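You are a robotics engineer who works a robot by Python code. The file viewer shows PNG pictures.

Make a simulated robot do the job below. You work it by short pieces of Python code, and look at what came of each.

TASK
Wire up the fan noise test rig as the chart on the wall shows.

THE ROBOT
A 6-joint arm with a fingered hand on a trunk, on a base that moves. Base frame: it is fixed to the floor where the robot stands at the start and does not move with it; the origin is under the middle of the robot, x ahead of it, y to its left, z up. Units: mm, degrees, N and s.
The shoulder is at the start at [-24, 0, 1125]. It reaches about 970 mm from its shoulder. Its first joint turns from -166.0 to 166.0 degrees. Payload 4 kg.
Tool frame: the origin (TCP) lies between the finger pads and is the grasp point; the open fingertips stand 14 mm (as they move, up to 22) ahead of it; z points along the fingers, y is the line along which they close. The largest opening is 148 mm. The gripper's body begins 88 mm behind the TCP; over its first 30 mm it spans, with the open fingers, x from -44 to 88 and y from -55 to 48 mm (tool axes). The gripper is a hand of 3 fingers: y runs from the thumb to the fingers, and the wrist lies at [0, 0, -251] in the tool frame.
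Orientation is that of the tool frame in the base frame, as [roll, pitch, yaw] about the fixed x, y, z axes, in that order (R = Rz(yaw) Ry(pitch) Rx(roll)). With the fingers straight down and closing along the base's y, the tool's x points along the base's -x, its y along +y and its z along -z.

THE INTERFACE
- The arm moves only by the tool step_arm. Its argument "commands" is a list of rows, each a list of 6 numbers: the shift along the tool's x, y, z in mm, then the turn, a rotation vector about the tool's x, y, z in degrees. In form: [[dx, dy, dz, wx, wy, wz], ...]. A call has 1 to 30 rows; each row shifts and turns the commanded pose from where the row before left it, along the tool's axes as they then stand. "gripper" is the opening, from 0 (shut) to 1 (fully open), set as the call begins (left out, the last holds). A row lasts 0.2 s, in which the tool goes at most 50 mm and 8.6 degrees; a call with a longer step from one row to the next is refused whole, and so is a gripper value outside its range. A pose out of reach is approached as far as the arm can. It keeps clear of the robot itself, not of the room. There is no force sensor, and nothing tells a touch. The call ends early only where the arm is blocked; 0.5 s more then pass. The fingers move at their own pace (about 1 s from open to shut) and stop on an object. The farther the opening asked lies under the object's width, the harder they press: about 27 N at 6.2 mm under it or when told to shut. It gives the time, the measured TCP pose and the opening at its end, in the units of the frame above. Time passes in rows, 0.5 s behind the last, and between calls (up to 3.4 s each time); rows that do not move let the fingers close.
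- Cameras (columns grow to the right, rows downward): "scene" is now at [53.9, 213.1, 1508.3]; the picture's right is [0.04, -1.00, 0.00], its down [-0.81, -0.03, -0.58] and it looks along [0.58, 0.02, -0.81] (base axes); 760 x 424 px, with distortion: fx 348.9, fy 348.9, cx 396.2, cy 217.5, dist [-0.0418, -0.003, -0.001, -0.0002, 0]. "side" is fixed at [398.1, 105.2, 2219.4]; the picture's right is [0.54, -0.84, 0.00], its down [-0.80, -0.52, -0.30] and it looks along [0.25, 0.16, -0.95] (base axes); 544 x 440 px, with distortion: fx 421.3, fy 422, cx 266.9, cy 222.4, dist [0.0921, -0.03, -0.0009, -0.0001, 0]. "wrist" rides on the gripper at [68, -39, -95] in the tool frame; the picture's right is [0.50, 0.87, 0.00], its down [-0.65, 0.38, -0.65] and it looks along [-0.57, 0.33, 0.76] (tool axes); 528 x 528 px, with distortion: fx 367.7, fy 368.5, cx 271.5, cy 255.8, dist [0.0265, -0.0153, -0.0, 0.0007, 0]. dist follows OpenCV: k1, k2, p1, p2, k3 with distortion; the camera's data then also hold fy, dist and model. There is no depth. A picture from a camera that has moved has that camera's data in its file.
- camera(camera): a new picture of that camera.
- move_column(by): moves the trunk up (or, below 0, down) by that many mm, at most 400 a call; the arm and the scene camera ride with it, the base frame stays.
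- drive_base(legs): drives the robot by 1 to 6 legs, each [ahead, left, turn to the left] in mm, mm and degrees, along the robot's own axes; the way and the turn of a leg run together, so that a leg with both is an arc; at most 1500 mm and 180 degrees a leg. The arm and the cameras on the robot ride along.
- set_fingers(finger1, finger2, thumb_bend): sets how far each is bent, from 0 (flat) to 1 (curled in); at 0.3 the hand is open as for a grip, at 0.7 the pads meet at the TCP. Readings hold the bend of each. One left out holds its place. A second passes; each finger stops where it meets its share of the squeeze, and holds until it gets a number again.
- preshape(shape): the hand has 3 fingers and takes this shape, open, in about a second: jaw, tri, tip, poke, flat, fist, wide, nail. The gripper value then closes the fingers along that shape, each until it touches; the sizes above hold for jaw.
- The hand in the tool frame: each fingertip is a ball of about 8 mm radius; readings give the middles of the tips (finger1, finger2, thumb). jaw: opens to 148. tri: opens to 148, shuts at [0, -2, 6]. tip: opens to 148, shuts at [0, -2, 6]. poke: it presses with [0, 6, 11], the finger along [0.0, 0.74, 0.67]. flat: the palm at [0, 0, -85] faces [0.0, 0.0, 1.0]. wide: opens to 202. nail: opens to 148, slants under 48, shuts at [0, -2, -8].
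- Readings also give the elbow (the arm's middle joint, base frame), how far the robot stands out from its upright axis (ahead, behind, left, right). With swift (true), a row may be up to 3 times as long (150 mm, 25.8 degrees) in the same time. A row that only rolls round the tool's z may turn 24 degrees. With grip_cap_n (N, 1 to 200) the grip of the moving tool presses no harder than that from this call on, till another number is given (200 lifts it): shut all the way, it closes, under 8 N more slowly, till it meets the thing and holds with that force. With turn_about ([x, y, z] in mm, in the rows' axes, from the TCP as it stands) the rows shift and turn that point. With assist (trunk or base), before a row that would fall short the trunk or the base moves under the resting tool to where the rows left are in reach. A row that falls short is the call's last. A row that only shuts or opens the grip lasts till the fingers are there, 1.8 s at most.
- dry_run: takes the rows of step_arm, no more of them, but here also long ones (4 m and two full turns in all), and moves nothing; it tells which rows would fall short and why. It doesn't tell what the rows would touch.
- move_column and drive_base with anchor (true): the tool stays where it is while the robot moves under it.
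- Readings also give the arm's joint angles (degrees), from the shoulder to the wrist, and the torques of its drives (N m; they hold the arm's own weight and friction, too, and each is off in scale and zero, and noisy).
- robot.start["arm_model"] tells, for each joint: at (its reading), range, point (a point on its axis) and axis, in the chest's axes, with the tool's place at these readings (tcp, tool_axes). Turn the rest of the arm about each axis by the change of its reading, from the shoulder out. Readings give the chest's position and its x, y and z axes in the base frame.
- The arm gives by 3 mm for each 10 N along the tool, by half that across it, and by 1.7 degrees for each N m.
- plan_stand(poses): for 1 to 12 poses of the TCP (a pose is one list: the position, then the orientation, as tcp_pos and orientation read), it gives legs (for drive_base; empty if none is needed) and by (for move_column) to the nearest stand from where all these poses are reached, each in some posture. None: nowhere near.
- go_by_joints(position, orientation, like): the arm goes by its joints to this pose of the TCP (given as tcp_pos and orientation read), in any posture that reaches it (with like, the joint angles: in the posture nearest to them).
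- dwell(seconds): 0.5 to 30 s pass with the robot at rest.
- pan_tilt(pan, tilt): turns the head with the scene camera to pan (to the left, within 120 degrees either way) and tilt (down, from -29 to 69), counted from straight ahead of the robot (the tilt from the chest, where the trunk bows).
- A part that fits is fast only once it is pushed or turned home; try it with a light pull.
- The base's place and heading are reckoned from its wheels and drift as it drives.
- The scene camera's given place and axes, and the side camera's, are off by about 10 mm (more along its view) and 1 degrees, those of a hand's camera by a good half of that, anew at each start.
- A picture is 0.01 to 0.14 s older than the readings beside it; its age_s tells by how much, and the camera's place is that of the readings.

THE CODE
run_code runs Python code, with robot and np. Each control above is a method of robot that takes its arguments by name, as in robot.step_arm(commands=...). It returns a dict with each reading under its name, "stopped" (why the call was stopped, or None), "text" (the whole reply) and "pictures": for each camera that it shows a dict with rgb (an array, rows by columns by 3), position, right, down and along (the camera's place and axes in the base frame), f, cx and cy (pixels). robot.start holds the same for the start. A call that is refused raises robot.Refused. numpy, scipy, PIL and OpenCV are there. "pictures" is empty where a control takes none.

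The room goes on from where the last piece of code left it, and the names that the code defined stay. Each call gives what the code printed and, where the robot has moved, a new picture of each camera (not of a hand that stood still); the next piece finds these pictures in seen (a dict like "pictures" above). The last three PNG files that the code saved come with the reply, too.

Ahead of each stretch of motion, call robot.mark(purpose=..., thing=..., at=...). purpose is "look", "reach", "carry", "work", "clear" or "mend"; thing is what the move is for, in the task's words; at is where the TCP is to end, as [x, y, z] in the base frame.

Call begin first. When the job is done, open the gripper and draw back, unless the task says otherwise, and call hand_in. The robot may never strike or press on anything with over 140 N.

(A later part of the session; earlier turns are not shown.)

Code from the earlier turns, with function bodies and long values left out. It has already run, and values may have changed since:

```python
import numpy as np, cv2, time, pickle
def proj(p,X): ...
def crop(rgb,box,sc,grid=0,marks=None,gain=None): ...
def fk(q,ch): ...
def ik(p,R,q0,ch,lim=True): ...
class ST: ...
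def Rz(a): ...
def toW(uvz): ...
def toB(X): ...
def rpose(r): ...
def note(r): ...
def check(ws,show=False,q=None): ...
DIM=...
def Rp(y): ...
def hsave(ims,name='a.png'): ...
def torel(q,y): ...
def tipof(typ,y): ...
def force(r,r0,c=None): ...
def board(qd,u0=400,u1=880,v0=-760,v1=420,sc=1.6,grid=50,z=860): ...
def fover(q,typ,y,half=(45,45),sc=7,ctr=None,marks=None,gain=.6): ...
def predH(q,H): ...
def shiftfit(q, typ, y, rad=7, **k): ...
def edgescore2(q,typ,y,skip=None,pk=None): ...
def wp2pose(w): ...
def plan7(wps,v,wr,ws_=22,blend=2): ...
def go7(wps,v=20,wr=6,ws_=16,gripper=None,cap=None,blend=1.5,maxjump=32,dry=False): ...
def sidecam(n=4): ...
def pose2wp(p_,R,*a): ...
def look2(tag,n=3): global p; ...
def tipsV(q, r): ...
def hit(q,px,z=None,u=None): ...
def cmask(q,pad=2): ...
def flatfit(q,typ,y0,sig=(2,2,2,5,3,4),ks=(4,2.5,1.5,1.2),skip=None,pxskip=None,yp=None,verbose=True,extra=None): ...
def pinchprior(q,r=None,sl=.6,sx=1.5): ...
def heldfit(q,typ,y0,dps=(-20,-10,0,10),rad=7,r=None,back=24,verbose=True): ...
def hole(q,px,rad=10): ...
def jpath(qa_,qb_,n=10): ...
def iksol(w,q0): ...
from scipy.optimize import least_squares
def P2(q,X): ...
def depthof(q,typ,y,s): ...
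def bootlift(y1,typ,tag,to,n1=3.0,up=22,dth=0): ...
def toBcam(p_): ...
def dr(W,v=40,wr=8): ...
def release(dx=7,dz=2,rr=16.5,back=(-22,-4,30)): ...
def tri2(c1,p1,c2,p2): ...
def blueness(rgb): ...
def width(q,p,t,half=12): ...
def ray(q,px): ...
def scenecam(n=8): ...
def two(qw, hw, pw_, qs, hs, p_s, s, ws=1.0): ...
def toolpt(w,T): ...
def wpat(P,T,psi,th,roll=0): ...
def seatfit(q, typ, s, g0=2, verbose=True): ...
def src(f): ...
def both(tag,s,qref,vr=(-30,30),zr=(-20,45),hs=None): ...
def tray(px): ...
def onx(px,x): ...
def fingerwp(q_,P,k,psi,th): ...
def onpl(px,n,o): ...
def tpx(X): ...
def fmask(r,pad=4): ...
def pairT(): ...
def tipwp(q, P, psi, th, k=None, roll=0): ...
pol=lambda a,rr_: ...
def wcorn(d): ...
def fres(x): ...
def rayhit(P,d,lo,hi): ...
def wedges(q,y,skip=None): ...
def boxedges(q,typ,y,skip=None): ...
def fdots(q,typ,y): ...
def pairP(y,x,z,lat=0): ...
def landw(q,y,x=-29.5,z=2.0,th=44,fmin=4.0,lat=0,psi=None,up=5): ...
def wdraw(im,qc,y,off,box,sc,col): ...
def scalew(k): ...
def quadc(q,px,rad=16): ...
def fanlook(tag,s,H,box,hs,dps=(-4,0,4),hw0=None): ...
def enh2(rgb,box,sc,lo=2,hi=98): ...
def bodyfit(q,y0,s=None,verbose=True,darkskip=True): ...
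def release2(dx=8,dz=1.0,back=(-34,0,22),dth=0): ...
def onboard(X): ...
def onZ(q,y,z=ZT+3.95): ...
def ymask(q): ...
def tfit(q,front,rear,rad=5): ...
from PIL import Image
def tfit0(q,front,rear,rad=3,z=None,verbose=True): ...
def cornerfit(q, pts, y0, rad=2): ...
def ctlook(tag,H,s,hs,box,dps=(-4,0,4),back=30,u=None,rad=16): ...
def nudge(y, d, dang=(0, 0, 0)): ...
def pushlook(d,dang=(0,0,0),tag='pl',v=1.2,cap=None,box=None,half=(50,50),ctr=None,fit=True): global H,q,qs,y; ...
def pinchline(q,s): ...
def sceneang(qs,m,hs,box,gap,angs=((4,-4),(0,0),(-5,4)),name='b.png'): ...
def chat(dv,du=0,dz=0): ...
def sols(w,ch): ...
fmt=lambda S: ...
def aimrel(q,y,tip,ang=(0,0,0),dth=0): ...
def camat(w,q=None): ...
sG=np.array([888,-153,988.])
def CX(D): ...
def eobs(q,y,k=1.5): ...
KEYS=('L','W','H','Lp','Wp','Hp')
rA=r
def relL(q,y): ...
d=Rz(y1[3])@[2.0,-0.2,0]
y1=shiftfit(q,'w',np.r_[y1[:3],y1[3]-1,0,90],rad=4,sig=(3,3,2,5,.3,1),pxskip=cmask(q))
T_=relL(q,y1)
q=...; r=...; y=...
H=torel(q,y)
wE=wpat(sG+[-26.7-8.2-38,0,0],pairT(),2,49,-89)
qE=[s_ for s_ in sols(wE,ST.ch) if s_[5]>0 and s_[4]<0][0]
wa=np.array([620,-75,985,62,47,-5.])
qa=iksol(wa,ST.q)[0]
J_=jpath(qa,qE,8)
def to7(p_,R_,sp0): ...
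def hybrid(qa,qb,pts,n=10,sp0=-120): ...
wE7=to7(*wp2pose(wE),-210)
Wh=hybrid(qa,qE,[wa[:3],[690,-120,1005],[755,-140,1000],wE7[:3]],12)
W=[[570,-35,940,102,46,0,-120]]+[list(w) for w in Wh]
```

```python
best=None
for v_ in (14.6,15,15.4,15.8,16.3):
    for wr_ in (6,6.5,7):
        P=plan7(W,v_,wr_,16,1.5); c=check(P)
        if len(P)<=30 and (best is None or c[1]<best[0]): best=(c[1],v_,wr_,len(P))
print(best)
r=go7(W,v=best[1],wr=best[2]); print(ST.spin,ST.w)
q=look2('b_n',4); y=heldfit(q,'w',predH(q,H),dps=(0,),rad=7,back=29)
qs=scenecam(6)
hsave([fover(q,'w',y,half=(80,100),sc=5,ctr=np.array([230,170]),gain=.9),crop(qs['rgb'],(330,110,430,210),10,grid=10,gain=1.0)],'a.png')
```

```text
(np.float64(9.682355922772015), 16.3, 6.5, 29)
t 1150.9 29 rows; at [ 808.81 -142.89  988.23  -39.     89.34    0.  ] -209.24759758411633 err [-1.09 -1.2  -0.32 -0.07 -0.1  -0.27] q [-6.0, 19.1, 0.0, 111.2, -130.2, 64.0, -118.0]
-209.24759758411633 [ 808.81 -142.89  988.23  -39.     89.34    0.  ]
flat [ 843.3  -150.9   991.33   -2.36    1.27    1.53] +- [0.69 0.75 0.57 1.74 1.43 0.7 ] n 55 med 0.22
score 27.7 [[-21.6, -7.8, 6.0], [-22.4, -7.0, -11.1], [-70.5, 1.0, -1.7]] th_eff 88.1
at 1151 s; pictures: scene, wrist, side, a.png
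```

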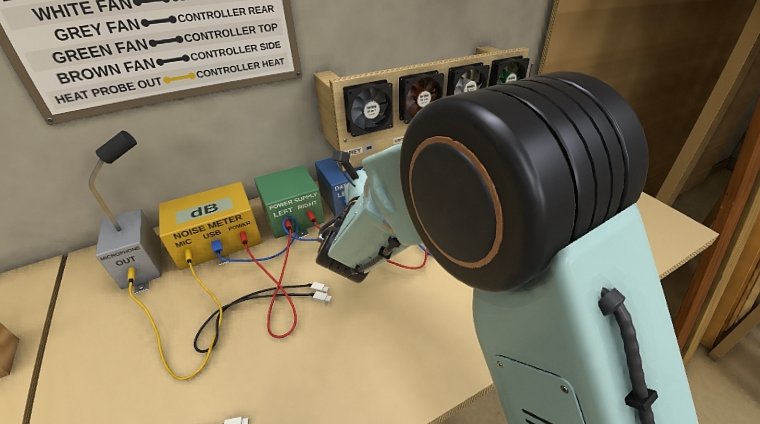

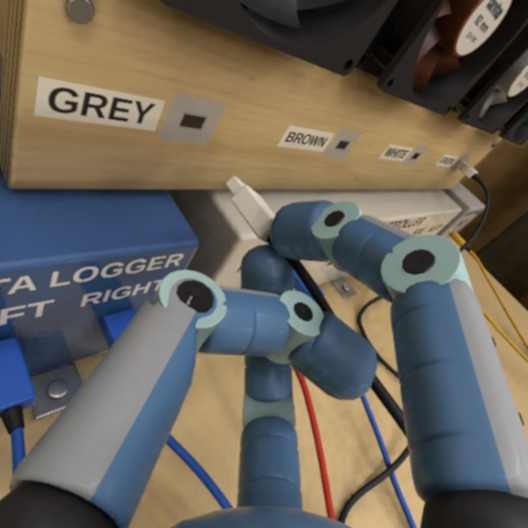

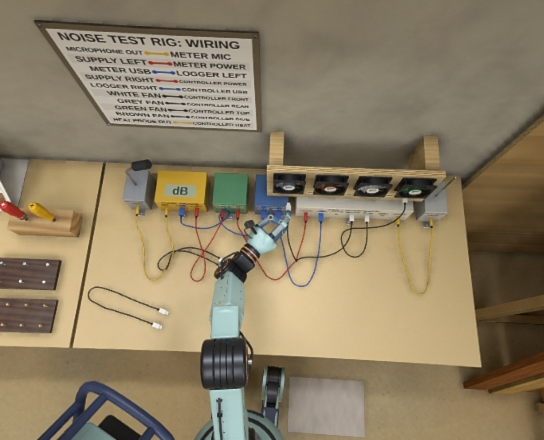

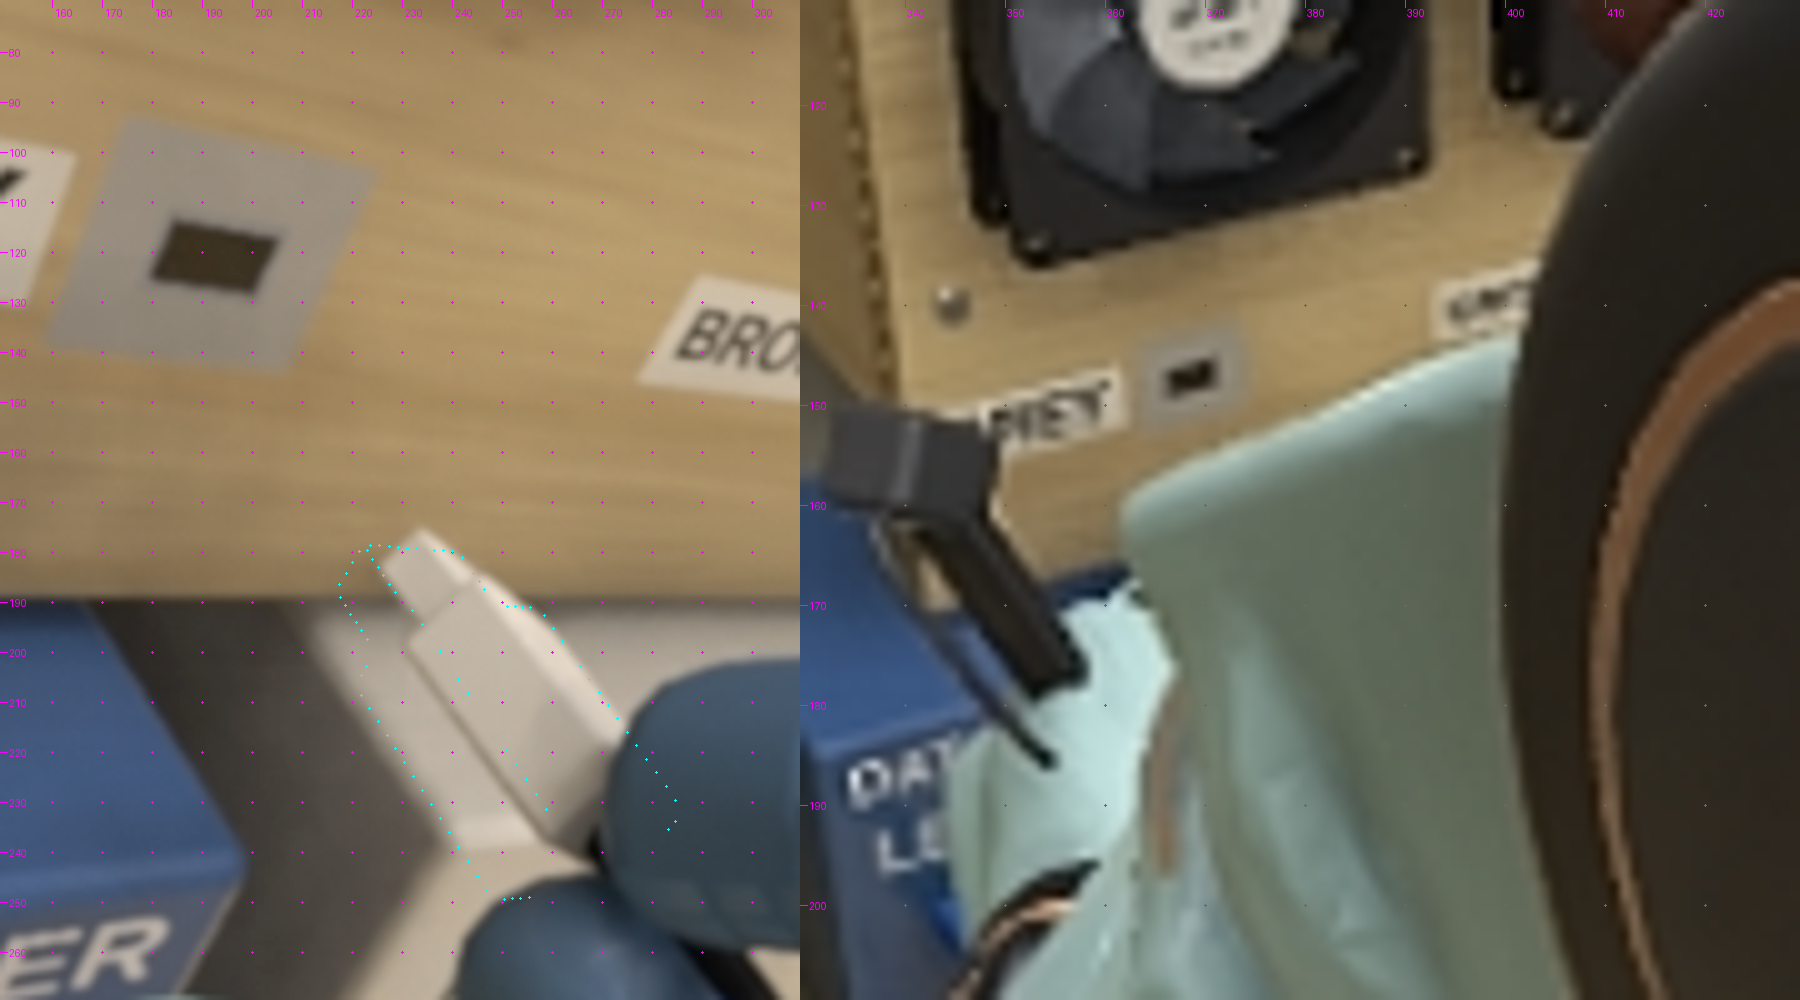

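```python
def rollfit(q,y0,rolls,rad=6,extra=None,verbose=True):
    best=None; pk=cmask(q)
    for ro in rolls:
        y_=y0.copy(); y_[5]=ro
        y_=shiftfit(q,'w',y_,rad=rad,sig=(4,4,4,8,8,8),ks=(3,2,1.5,1.2),pxskip=pk,extra=extra,verbose=False); sc=edgescore2(q,'w',y_,None,pk)
        if verbose: print(ro,np.round(y_,1),'%.1f'%sc,np.round((tipsV(q,ST.r)[:2]-y_[:3])@Rp(np.r_[y_[:5],0]),1).tolist())
        if best is None or sc>best[0]: best=(sc,y_)
    return best[1]
y0=predH(q,H); print(y0)
y=rollfit(q,y0,(15,25,35))
hsave([fover(q,'w',y,half=(45,45),sc=11,ctr=np.array([250,205]),gain=1.2)],'a.png')
```

```text
[ 848.31 -157.7   988.34    1.68    1.4    -0.11]
15 [ 849.7 -161.7  986.2   -1.     0.7   25.7] 43.0 [[-28.4, 3.2, 10.8], [-29.0, 4.5, -6.2]]
25 [ 849.7 -161.7  986.2   -1.6    0.3   25.8] 43.0 [[-28.4, 2.9, 10.6], [-29.0, 4.2, -6.5]]
35 [ 843.7 -154.9  991.4    0.4   -1.5   33. ] 44.2 [[-22.6, -2.9, 4.7], [-22.5, -1.6, -12.4]]
at 1151 s; pictures: a.png
```

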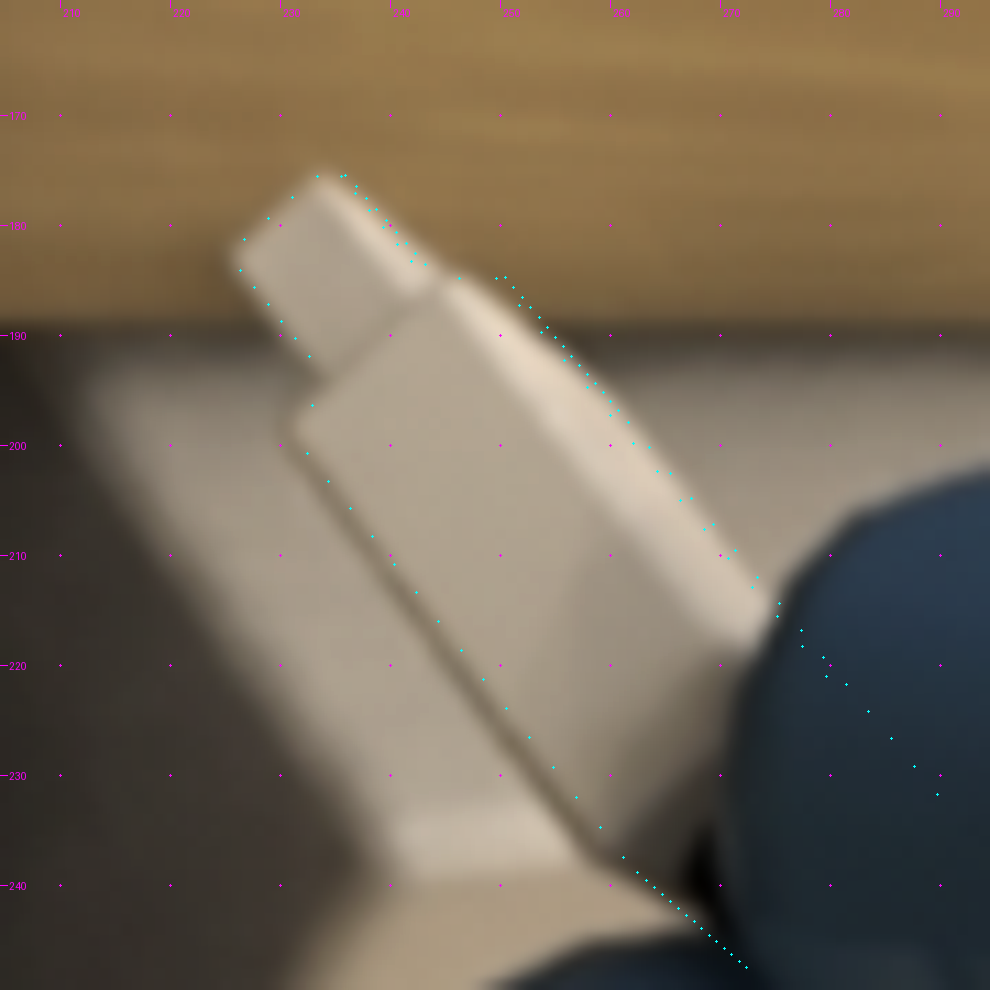

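```python
print(ST.r['fingertips'],ST.r['bend'])
q0=q; r=robot.dwell(seconds=2); ST.r=r; print(r['fingertips'],r['time'])
q=look2('b_o',4)
hsave([crop(q0['rgb'],(210,160,300,260),8,grid=10,gain=1.1),crop(q['rgb'],(210,160,300,260),8,grid=10,gain=1.1)],'a.png')
qd=sidecam(6); board(qd,600,920,-450,-50,3,50).save('b.png')
```

```text
[[8.9, 4.6, 3.4], [-8.2, 4.0, 2.5], [-0.1, 26.6, -40.9]] [0.7, 0.71, 1.0]
[[8.9, 4.6, 3.4], [-8.2, 4.0, 2.5], [-0.1, 26.6, -40.9]] 1152.9
at 1153 s; pictures: scene, wrist, side, a.png, b.png
```

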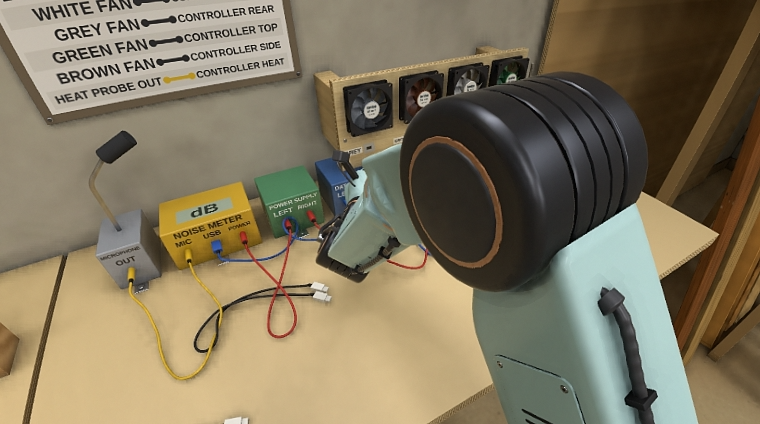

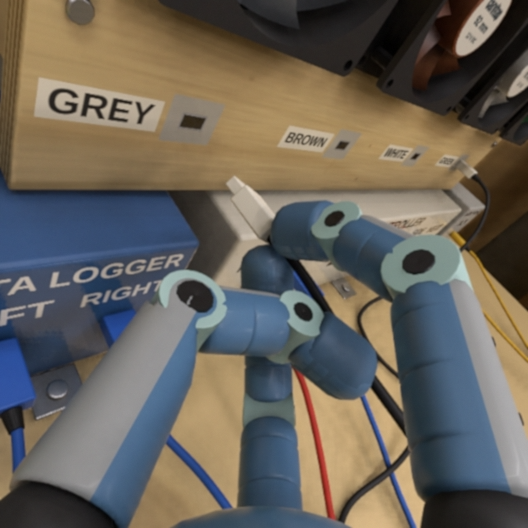

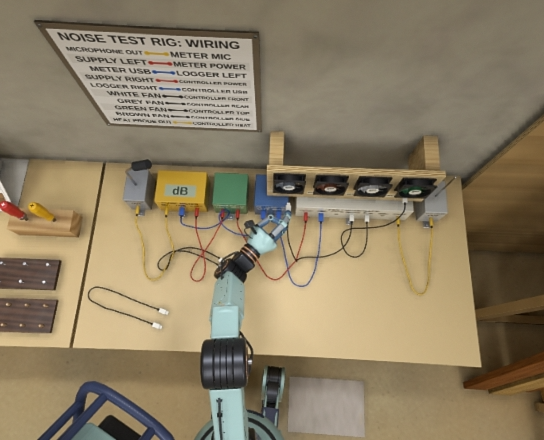

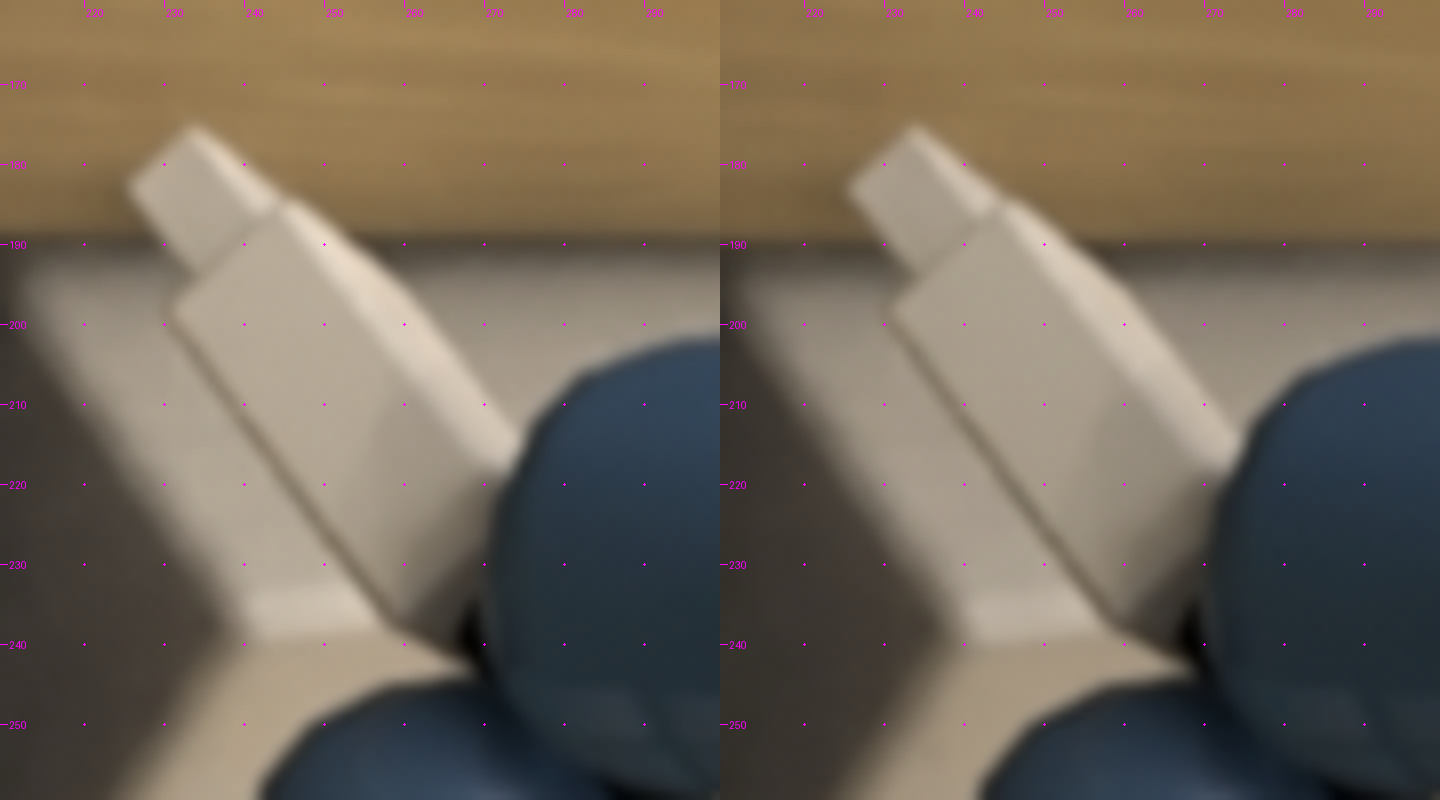

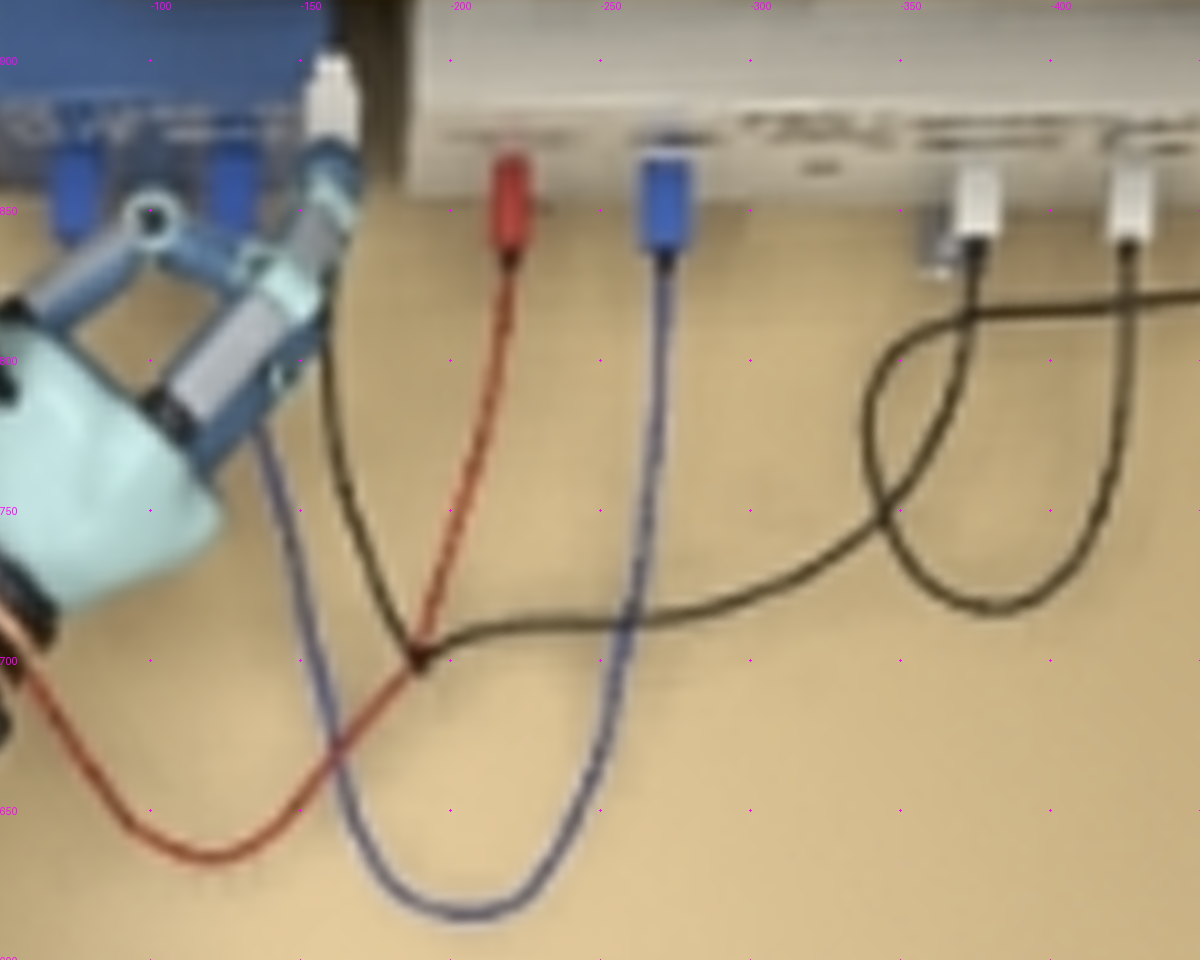

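```python
robot.mark(purpose='mend',thing=ST.thing,at=list(np.round(toW(ST.w[:3]),0)))
r=robot.step_arm(commands=[[0,0,0,0,0,0]]*3,grip_cap_n=4); note(r); ST.r=r; print(r['fingertips'],r['bend'],r['time'])
q0=q; q=look2('b_p',4)
hsave([crop(q0['rgb'],(205,160,295,260),8,grid=10,gain=1.1),crop(q['rgb'],(205,160,295,260),8,grid=10,gain=1.1)],'a.png')
```

```text
[[8.9, 4.6, 3.4], [-8.2, 4.0, 2.5], [0.5, 26.5, -42.6]] [0.7, 0.71, 1.0] 1153.5
at 1154 s; pictures: scene, wrist, side, a.png
```

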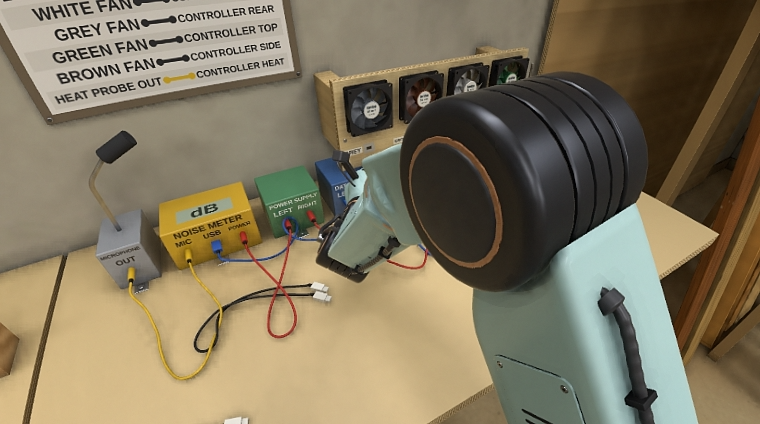

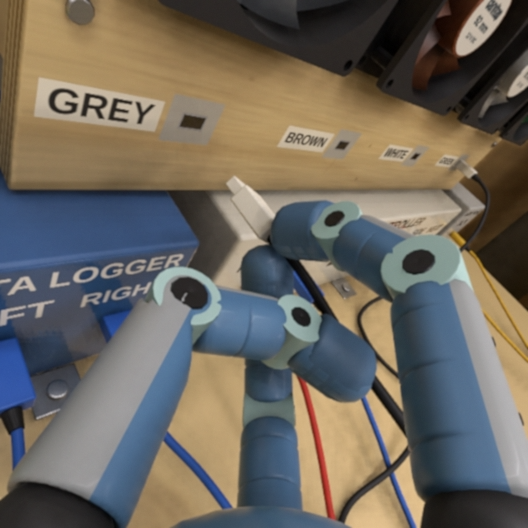

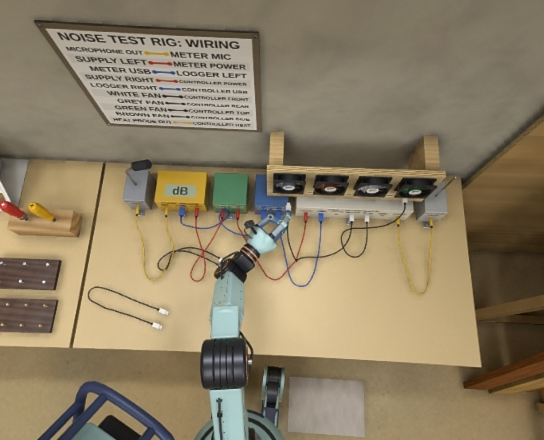

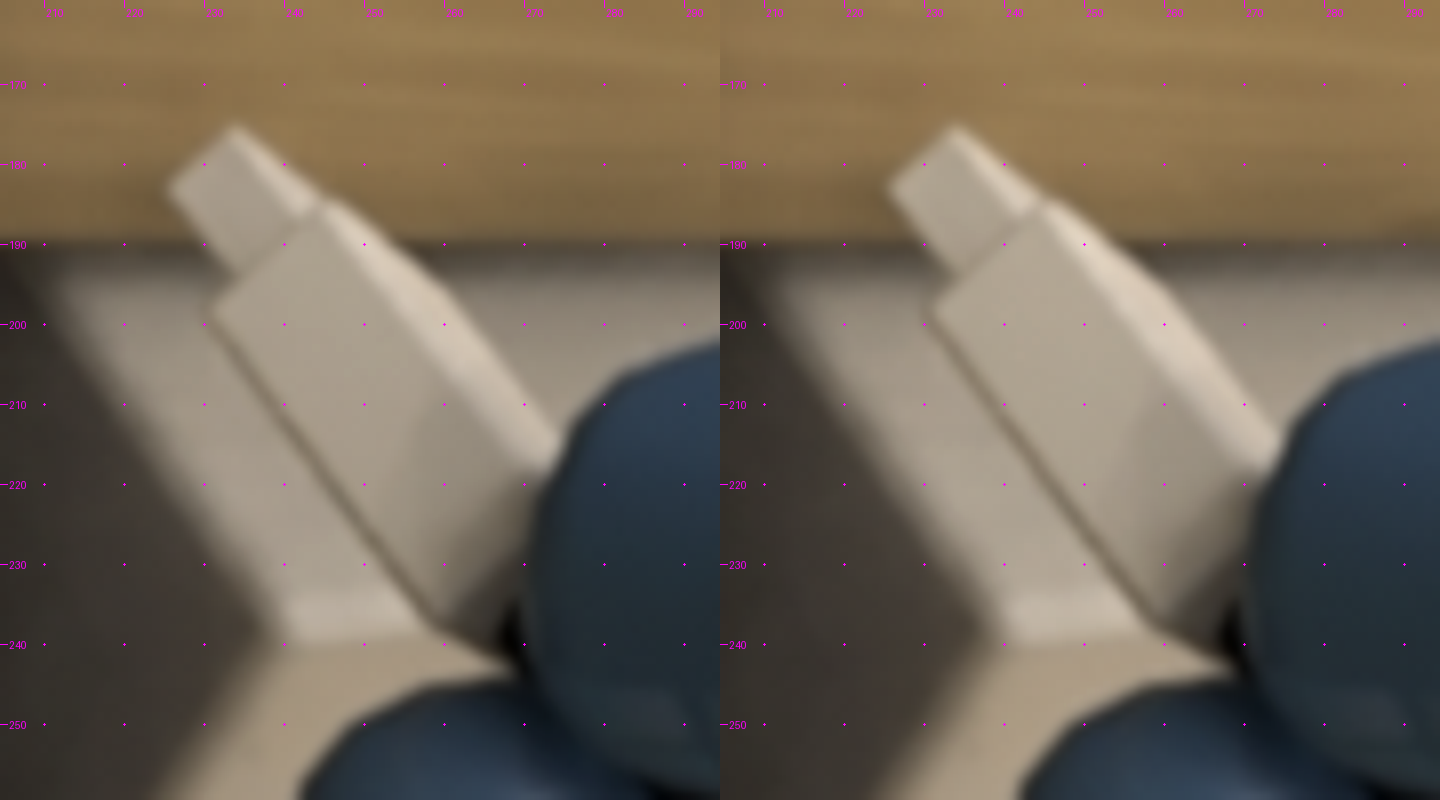

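```python
y=rollfit(q,predH(q,H),(25,),extra=pinchprior(q)); H=torel(q,y)
# socket place from this picture
for u in (887,889.5,892): print(u,[np.round(hit(q,quadc(q,px,rad)[0],u=u),1).tolist() for px,rad in (((192,121),20),((343,145),10),((415,156),6))])
# final pose: plug flat (turned over), tip 36 mm before the socket
R0=wp2pose(ST.w)[1]; Rb=Rz(-ST.ang); Mrot=Rp(np.r_[0,0,0,0,0,180])@Rp(y).T; R1=Rb.T@Mrot@Rb@R0
c0=toB(wp2pose(ST.w)[0])-(ST.w[:3]-pose2wp(*rpose(ST.r))[:3]); sG=hit(q,quadc(q,(192,121),20)[0],u=889.5)
tcp1=sG+[-38,0,0]-Mrot@(tipof('w',y)-c0); wF=to7(toW(tcp1),R1,-60); print(wF,sG,np.round(camat(wF)['position']))
qF=ik(*wp2pose(wF),np.array([28,22,0,90,-95,-68,-42.]),ST.ch); print(qF); qF=qF[0]
Wh=hybrid(np.array(ST.q,float),qF,[ST.w[:3],[775,-150,1000],[770,-160,1003],[785,-166,1000],wF[:3]],14,sp0=ST.spin)[1:]; print(np.round(Wh)); W=[list(w) for w in Wh]
print(np.round([camat(w)['position'] for w in W]).tolist())
```

```text
25 [ 848.9 -160.6  987.1   -2.9   -0.8   26.2] 42.2 [[-27.8, 1.3, 9.2], [-28.0, 2.6, -7.9]]
887 [[887.0, -152.3, 994.8], [887.0, -271.5, 994.1], [887.0, -393.7, 993.3]]
889.5 [[889.5, -154.4, 993.3], [889.5, -276.0, 992.6], [889.5, -400.8, 991.8]]
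892 [[892.0, -156.4, 991.9], [892.0, -280.5, 991.1], [892.0, -407.9, 990.3]]
[ 801.51 -167.44  999.27   33.17   74.96    0.    -50.46] [ 889.5  -154.37  993.33] [ 754. -279.  969.]
(array([ 31.5 ,  21.03,   0.  ,  95.5 , -82.74, -65.7 , -54.7 ]), np.float64(3.881975010880282e-13))
[[ 799. -145.  992.  -38.   82.    0. -201.]
 [ 789. -147.  995.  -36.   76.    0. -192.]
 [ 780. -149.  998.  -33.   70.    0. -182.]
 [ 774. -151. 1000.  -29.   65.    0. -171.]
 [ 773. -154. 1001.  -25.   61.    0. -160.]
 [ 771. -157. 1002.  -20.   58.    0. -148.]
 [ 770. -160. 1003.  -14.   56.    0. -135.]
 [ 774. -162. 1002.   -7.   55.    0. -122.]
 [ 779. -163. 1001.    0.   55.    0. -109.]
 [ 783. -165. 1000.    8.   56.    0.  -96.]
 [ 787. -166. 1000.   15.   59.    0.  -83.]
 [ 792. -167. 1000.   22.   63.    0.  -71.]
 [ 797. -167.  999.   28.   69.    0.  -60.]
 [ 802. -167.  999.   33.   75.    0.  -50.]]
[[757.0, -73.0, 1085.0], [746.0, -94.0, 1100.0], [735.0, -117.0, 1111.0], [728.0, -141.0, 1116.0], [725.0, -165.0, 1117.0], [721.0, -189.0, 1113.0], [717.0, -211.0, 1105.0], [720.0, -230.0, 1092.0], [722.0, -247.0, 1076.0], [726.0, -261.0, 1057.0], [730.0, -272.0, 1036.0], [737.0, -278.0, 1014.0], [745.0, -281.0, 992.0], [754.0, -279.0, 969.0]]
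at 1154 s; pictures: none, as the robot has not moved
```

```python
best=None
for v_ in (12,):
    for wr_ in (5,5.3,5.6,6,6.4):
        for ws in (8,8.4,8.8,9.3):
            P=plan7(W,v_,wr_,ws,1.5); c=check(P)
            if len(P)<=30 and (best is None or c[1]<best[0]): best=(c[1],v_,wr_,ws,len(P))
print(best); dr(W,12,best[2])
robot.mark(purpose='carry',thing=ST.thing,at=list(np.round(toW(wF[:3]+[46,0,0]),0)))
r=go7(W,v=best[1],wr=best[2],ws_=best[3],cap=24); print(r['fingertips'])
q=look2('b_q',4); y0=predH(q,H); print(y0); y0[5]=(y0[5]+90)%180-90
y=rollfit(q,y0,(y0[5]-25,y0[5]-12,y0[5]),extra=pinchprior(q))
qs=scenecam(8)
hsave([fover(q,'w',y,half=(80,90),sc=5,ctr=np.array([230,170]),gain=.9),crop(qs['rgb'],(350,125,420,190),14,grid=5,gain=1.0)],'a.png')
```

```text
(np.float64(10.434884545513583), 12, 5.3, 9.3, 21)
20 [ 0.3 62. ] q1 min -6.0 every row is in reach

t 1158.1 21 rows; at [ 801.51 -167.44  999.27   33.17   74.96    0.  ] -50.461688015114966 err [ 0.29 -1.85 -0.4  -0.2   0.07  0.2 ] q [31.6, 21.2, 0.0, 95.5, -82.6, -65.8, -54.7]
[[8.9, 4.6, 3.4], [-8.2, 4.0, 2.5], [0.3, 27.4, -41.3]]
[ 842.94 -154.58  991.65   -0.19   -0.28 -179.58]
-24.576424320280154 [ 840.  -156.5  991.8    5.2   -2.5  -24.8] 18.1 [[-24.3, -1.1, -9.1], [-24.6, 5.2, 6.8]]
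-11.576424320280154 [ 843.9 -151.9  987.8   -4.2   -1.3   -8.3] 22.3 [[-27.7, -10.0, -4.6], [-28.6, -3.7, 11.3]]
0.4235756797198462 [ 850.1 -145.9  990.3   -1.7   -4.4   13.5] 33.8 [[-33.6, -15.0, -9.2], [-35.1, -8.7, 6.7]]
at 1158 s; pictures: scene, wrist, side, a.png
```

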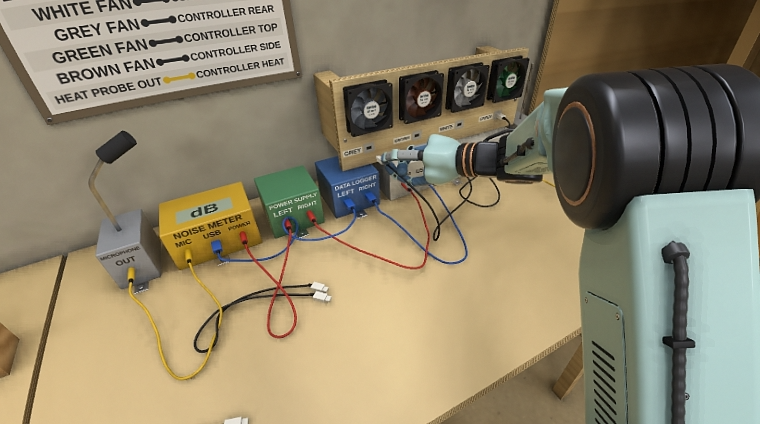

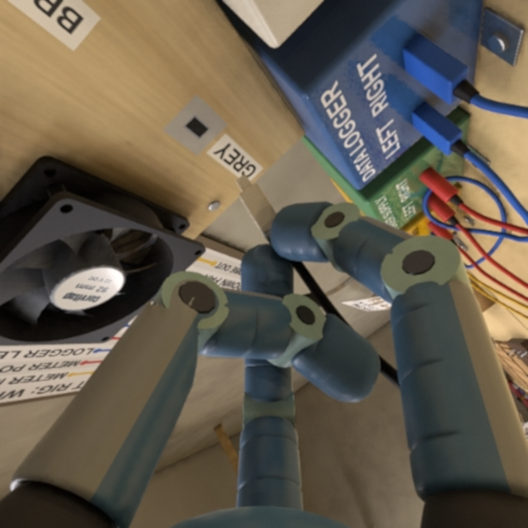

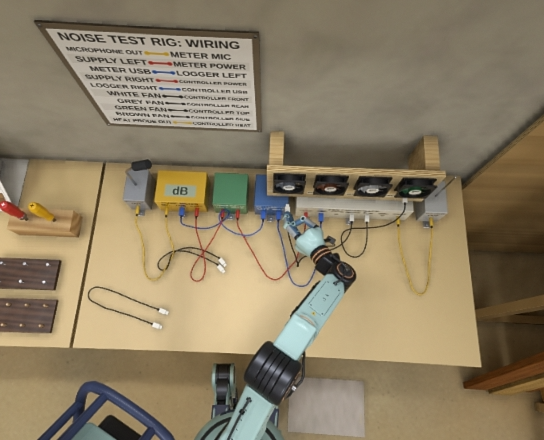

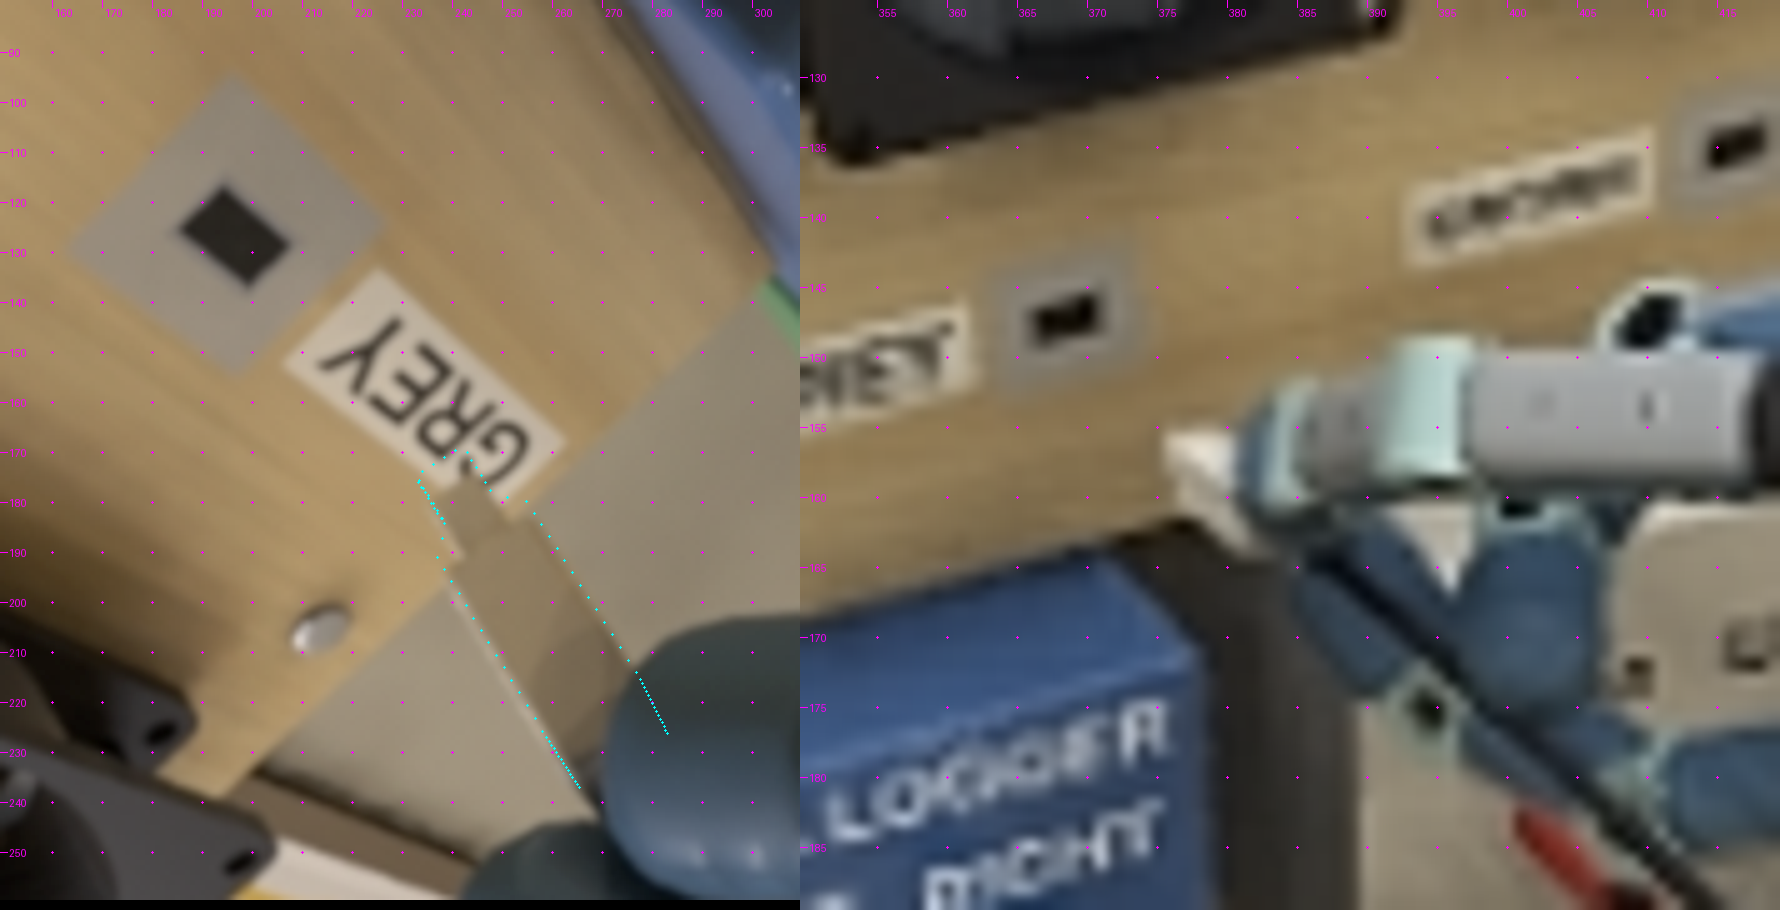

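```python
q=look2('b_q2',10)
def pinch3(q,x=-27.5,s_=(2,1,1),off=(0,0)):
    V_=tipsV(q,ST.r)[:2]; m=V_.mean(0)
    def ex(z):
        t=(m-z[:3])@Rp(z); T_=(V_-z[:3])@Rp(z); return [(t[0]-x)/s_[0],(t[1]-off[0])/s_[1],(t[2]-off[1])/s_[2],(T_[0,0]-T_[1,0])/2]
    return ex
im=crop(q['rgb'],(215,160,295,250),12,grid=5,gain=1.0); a=np.array(im).astype(float); a=np.clip((a-80)*2.3,0,255); hsave([Image.fromarray(a.astype(np.uint8))],'a.png')
```

```text
at 1158 s; pictures: a.png
```

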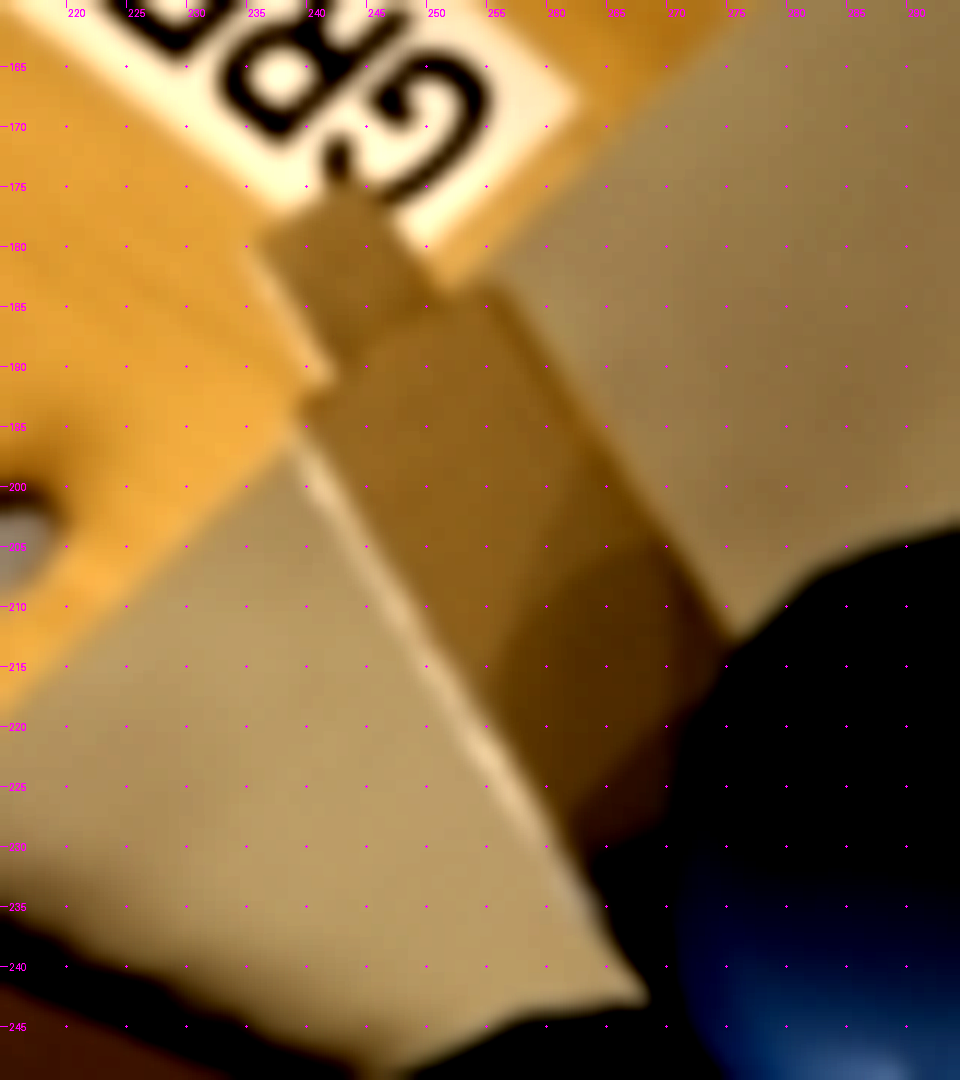

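```python
def cfit(q,obs,y0,ex,rollp=None):
    C_=CX([DIM['w'][k] for k in KEYS]); A_=np.array([C_[k] for k in obs]); U_=np.array(list(obs.values()),float)
    o=least_squares(lambda z:np.r_[(proj(q,A_@Rp(z).T+z[:3])-U_).ravel()/.7,ex(z),(z[5]-(y0[5] if rollp is None else rollp))/3],y0); print(np.round(o.x,1),np.round(o.fun,1)); return o.x
def graze(q,y):
    c=(q['position']-y[:3])@Rp(y); return np.degrees(np.arctan2(c[2]-DIM['w']['H']/2,abs(c[1])))
y=cfit(q,{'TRt':(235.3,178.8),'TRb':(244.5,173.5),'FRt':(238.5,193),'FRb':(255.7,182),'RRt':(261.3,229.5)},np.r_[y0[:5],14],pinch3(q))
y=flatfit(q,'w',y,sig=(4,4,4,8,8,2),ks=(1.5,1.2),pxskip=cmask(q),extra=pinch3(q)); print(graze(q,y)); relL(q,y)
hG=quadc(q,(196,127),20)[0]; hsG=hole(qs,(368.5,147.5),4); print(hG,hsG)
qsb=toBcam(qs); ims=[fover(q,'w',y,half=(40,45),sc=9,ctr=np.array([255,205]),gain=1.)]
for u in (887,890):
    s=hit(q,hG,u=u); box=(362,142,390,168); print(np.round(s,1),np.round(tipof('w',y)-s,1))
    ims.append(wdraw(crop(qs['rgb'],box,22,grid=5,gain=1.0),qsb,y,hsG-P2(qsb,s),box,22,(255,0,0)))
hsave(ims,'a.png')
```

```text
[ 841.9 -152.5  989.6    6.4   -1.6   16.1] [-0.4  1.7  1.   0.4 -1.8 -1.   1.  -2.  -0.3  1.   0.4 -0.8  1.7 -0.1  0.7]
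flat [ 846.77 -146.33  990.47    2.54   -3.3    14.09] +- [1.01 1.31 0.26 1.86 0.49 0.81] n 65 med 0.14
-0.5733710274014423
tips (level frame) [[-31.4, -12.1, -8.5], [-32.2, -5.8, 7.4], [-81.5, -13.0, 0.3]]
[196.47 126.83] [368.59 147.32]
[ 887.  -157.7  990.1] [-32.1  11.7  -0.1]
[ 890.  -154.9  990.6] [-35.1   8.9  -0.6]
at 1158 s; pictures: a.png
```

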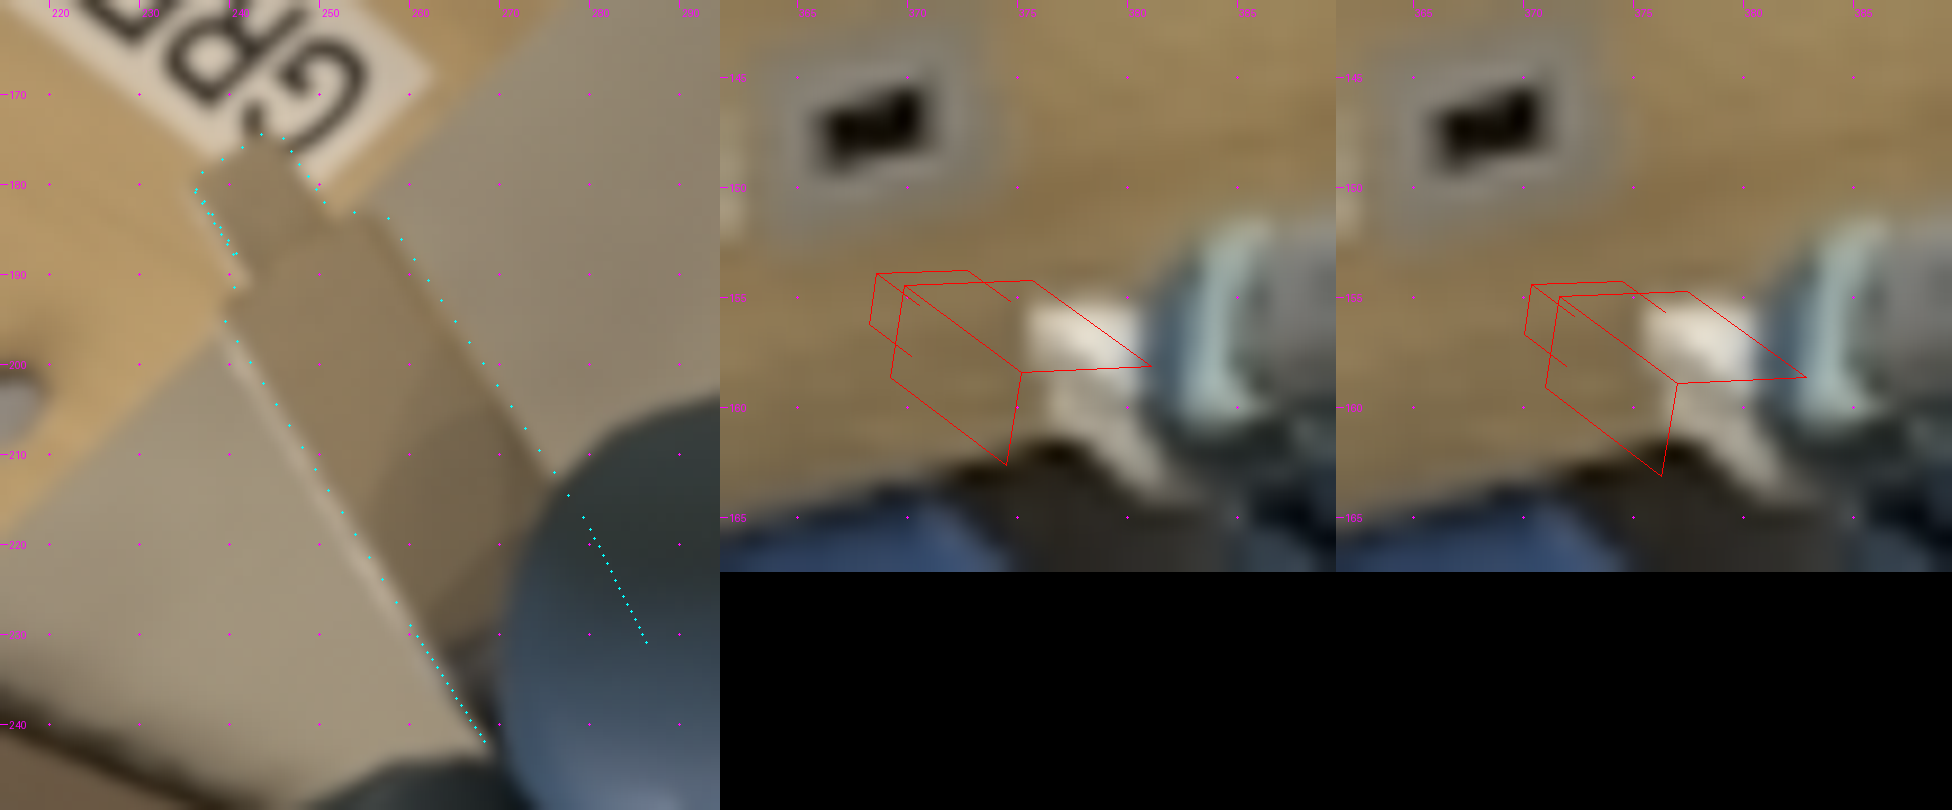

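```python
def jointfit(q,ow,qs,oh,hw,hs,y0,u0=888.5,su=2.0,rollp=None,px=-27.5,edges=(),sp=(1.5,.5,.8),sr=2.5):
    C_=CX([DIM['w'][k] for k in KEYS]); qsb=toBcam(qs); ex=pinch3(q,px,sp)
    Aw=np.array([C_[k] for k in ow]); Uw=np.array(list(ow.values()),float); Ah=np.array([C_[k] for k in oh]); Uh=np.array(list(oh.values()),float)
    def f(x):
        z=x[:6]; s_=hit(q,hw,u=x[6]); off=np.array(hs)-P2(qsb,s_); e=[]
        for a,b,p_ in edges:
            A2_=proj(qsb,np.array([C_[a],C_[b]])@Rp(z).T+z[:3])+off; t=A2_[1]-A2_[0]; t/=np.linalg.norm(t); d=np.array(p_)-A2_[0]; e.append((d[0]*t[1]-d[1]*t[0])/.3)
        return np.r_[(proj(q,Aw@Rp(z).T+z[:3])-Uw).ravel()/1.0,(proj(qsb,Ah@Rp(z).T+z[:3])+off-Uh).ravel()/.35,e,ex(z),(z[5]-(y0[5] if rollp is None else rollp))/sr,(x[6]-u0)/su]
    o=least_squares(f,np.r_[y0,u0]); z=o.x[:6]; s_=hit(q,hw,u=o.x[6]); print(np.round(o.x,1),'+-',np.round(np.sqrt(np.diag(np.linalg.inv(o.jac.T@o.jac))),1),np.round(o.fun,1)); print('tip-s',np.round(tipof('w',z)-s_,1)); return z,s_
OW={'TRt':(234.6,179.3),'TRb':(244.7,173.3),'FRt':(237.6,193.6),'FRb':(255.9,181.8),'RRt':(260.3,230.2)}
y,s=jointfit(q,OW,qs,{'TLt':(375.4,155.3),'TRt':(379.6,155.2),'FLb':(376.5,160.4)},hG,hsG,np.r_[842,-154,990,2,-2,15],edges=[('FLb','RLb',(380.6,164))],rollp=15)
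relL(q,y); print(graze(q,y))
hsave([fover(q,'w',y,half=(40,45),sc=9,ctr=np.array([255,205]),gain=1.),wdraw(crop(qs['rgb'],box,30,grid=5,gain=1.0),qsb,y,hsG-P2(qsb,s),box,30,(255,0,0))],'a.png')
```

```text
[ 841.2 -153.4  989.4    6.1   -2.    14.   891.4] +- [0.4 0.6 0.2 1.  0.8 1.5 0.6] [ 0.2  0.7  0.3  0.2 -0.7 -0.9  0.1 -1.2  0.4  1.1  0.   0.6 -0.7  0.  -0.6 -0.5 -2.3  0.9 -0.3  1.9  0.  -0.4  1.5]
tip-s [-42.    1.   -1.8]
tips (level frame) [[-26.1, -3.7, -6.5], [-26.1, 2.6, 9.4], [-76.0, -1.5, 3.4]]
-0.746327743391985
at 1158 s; pictures: a.png
```

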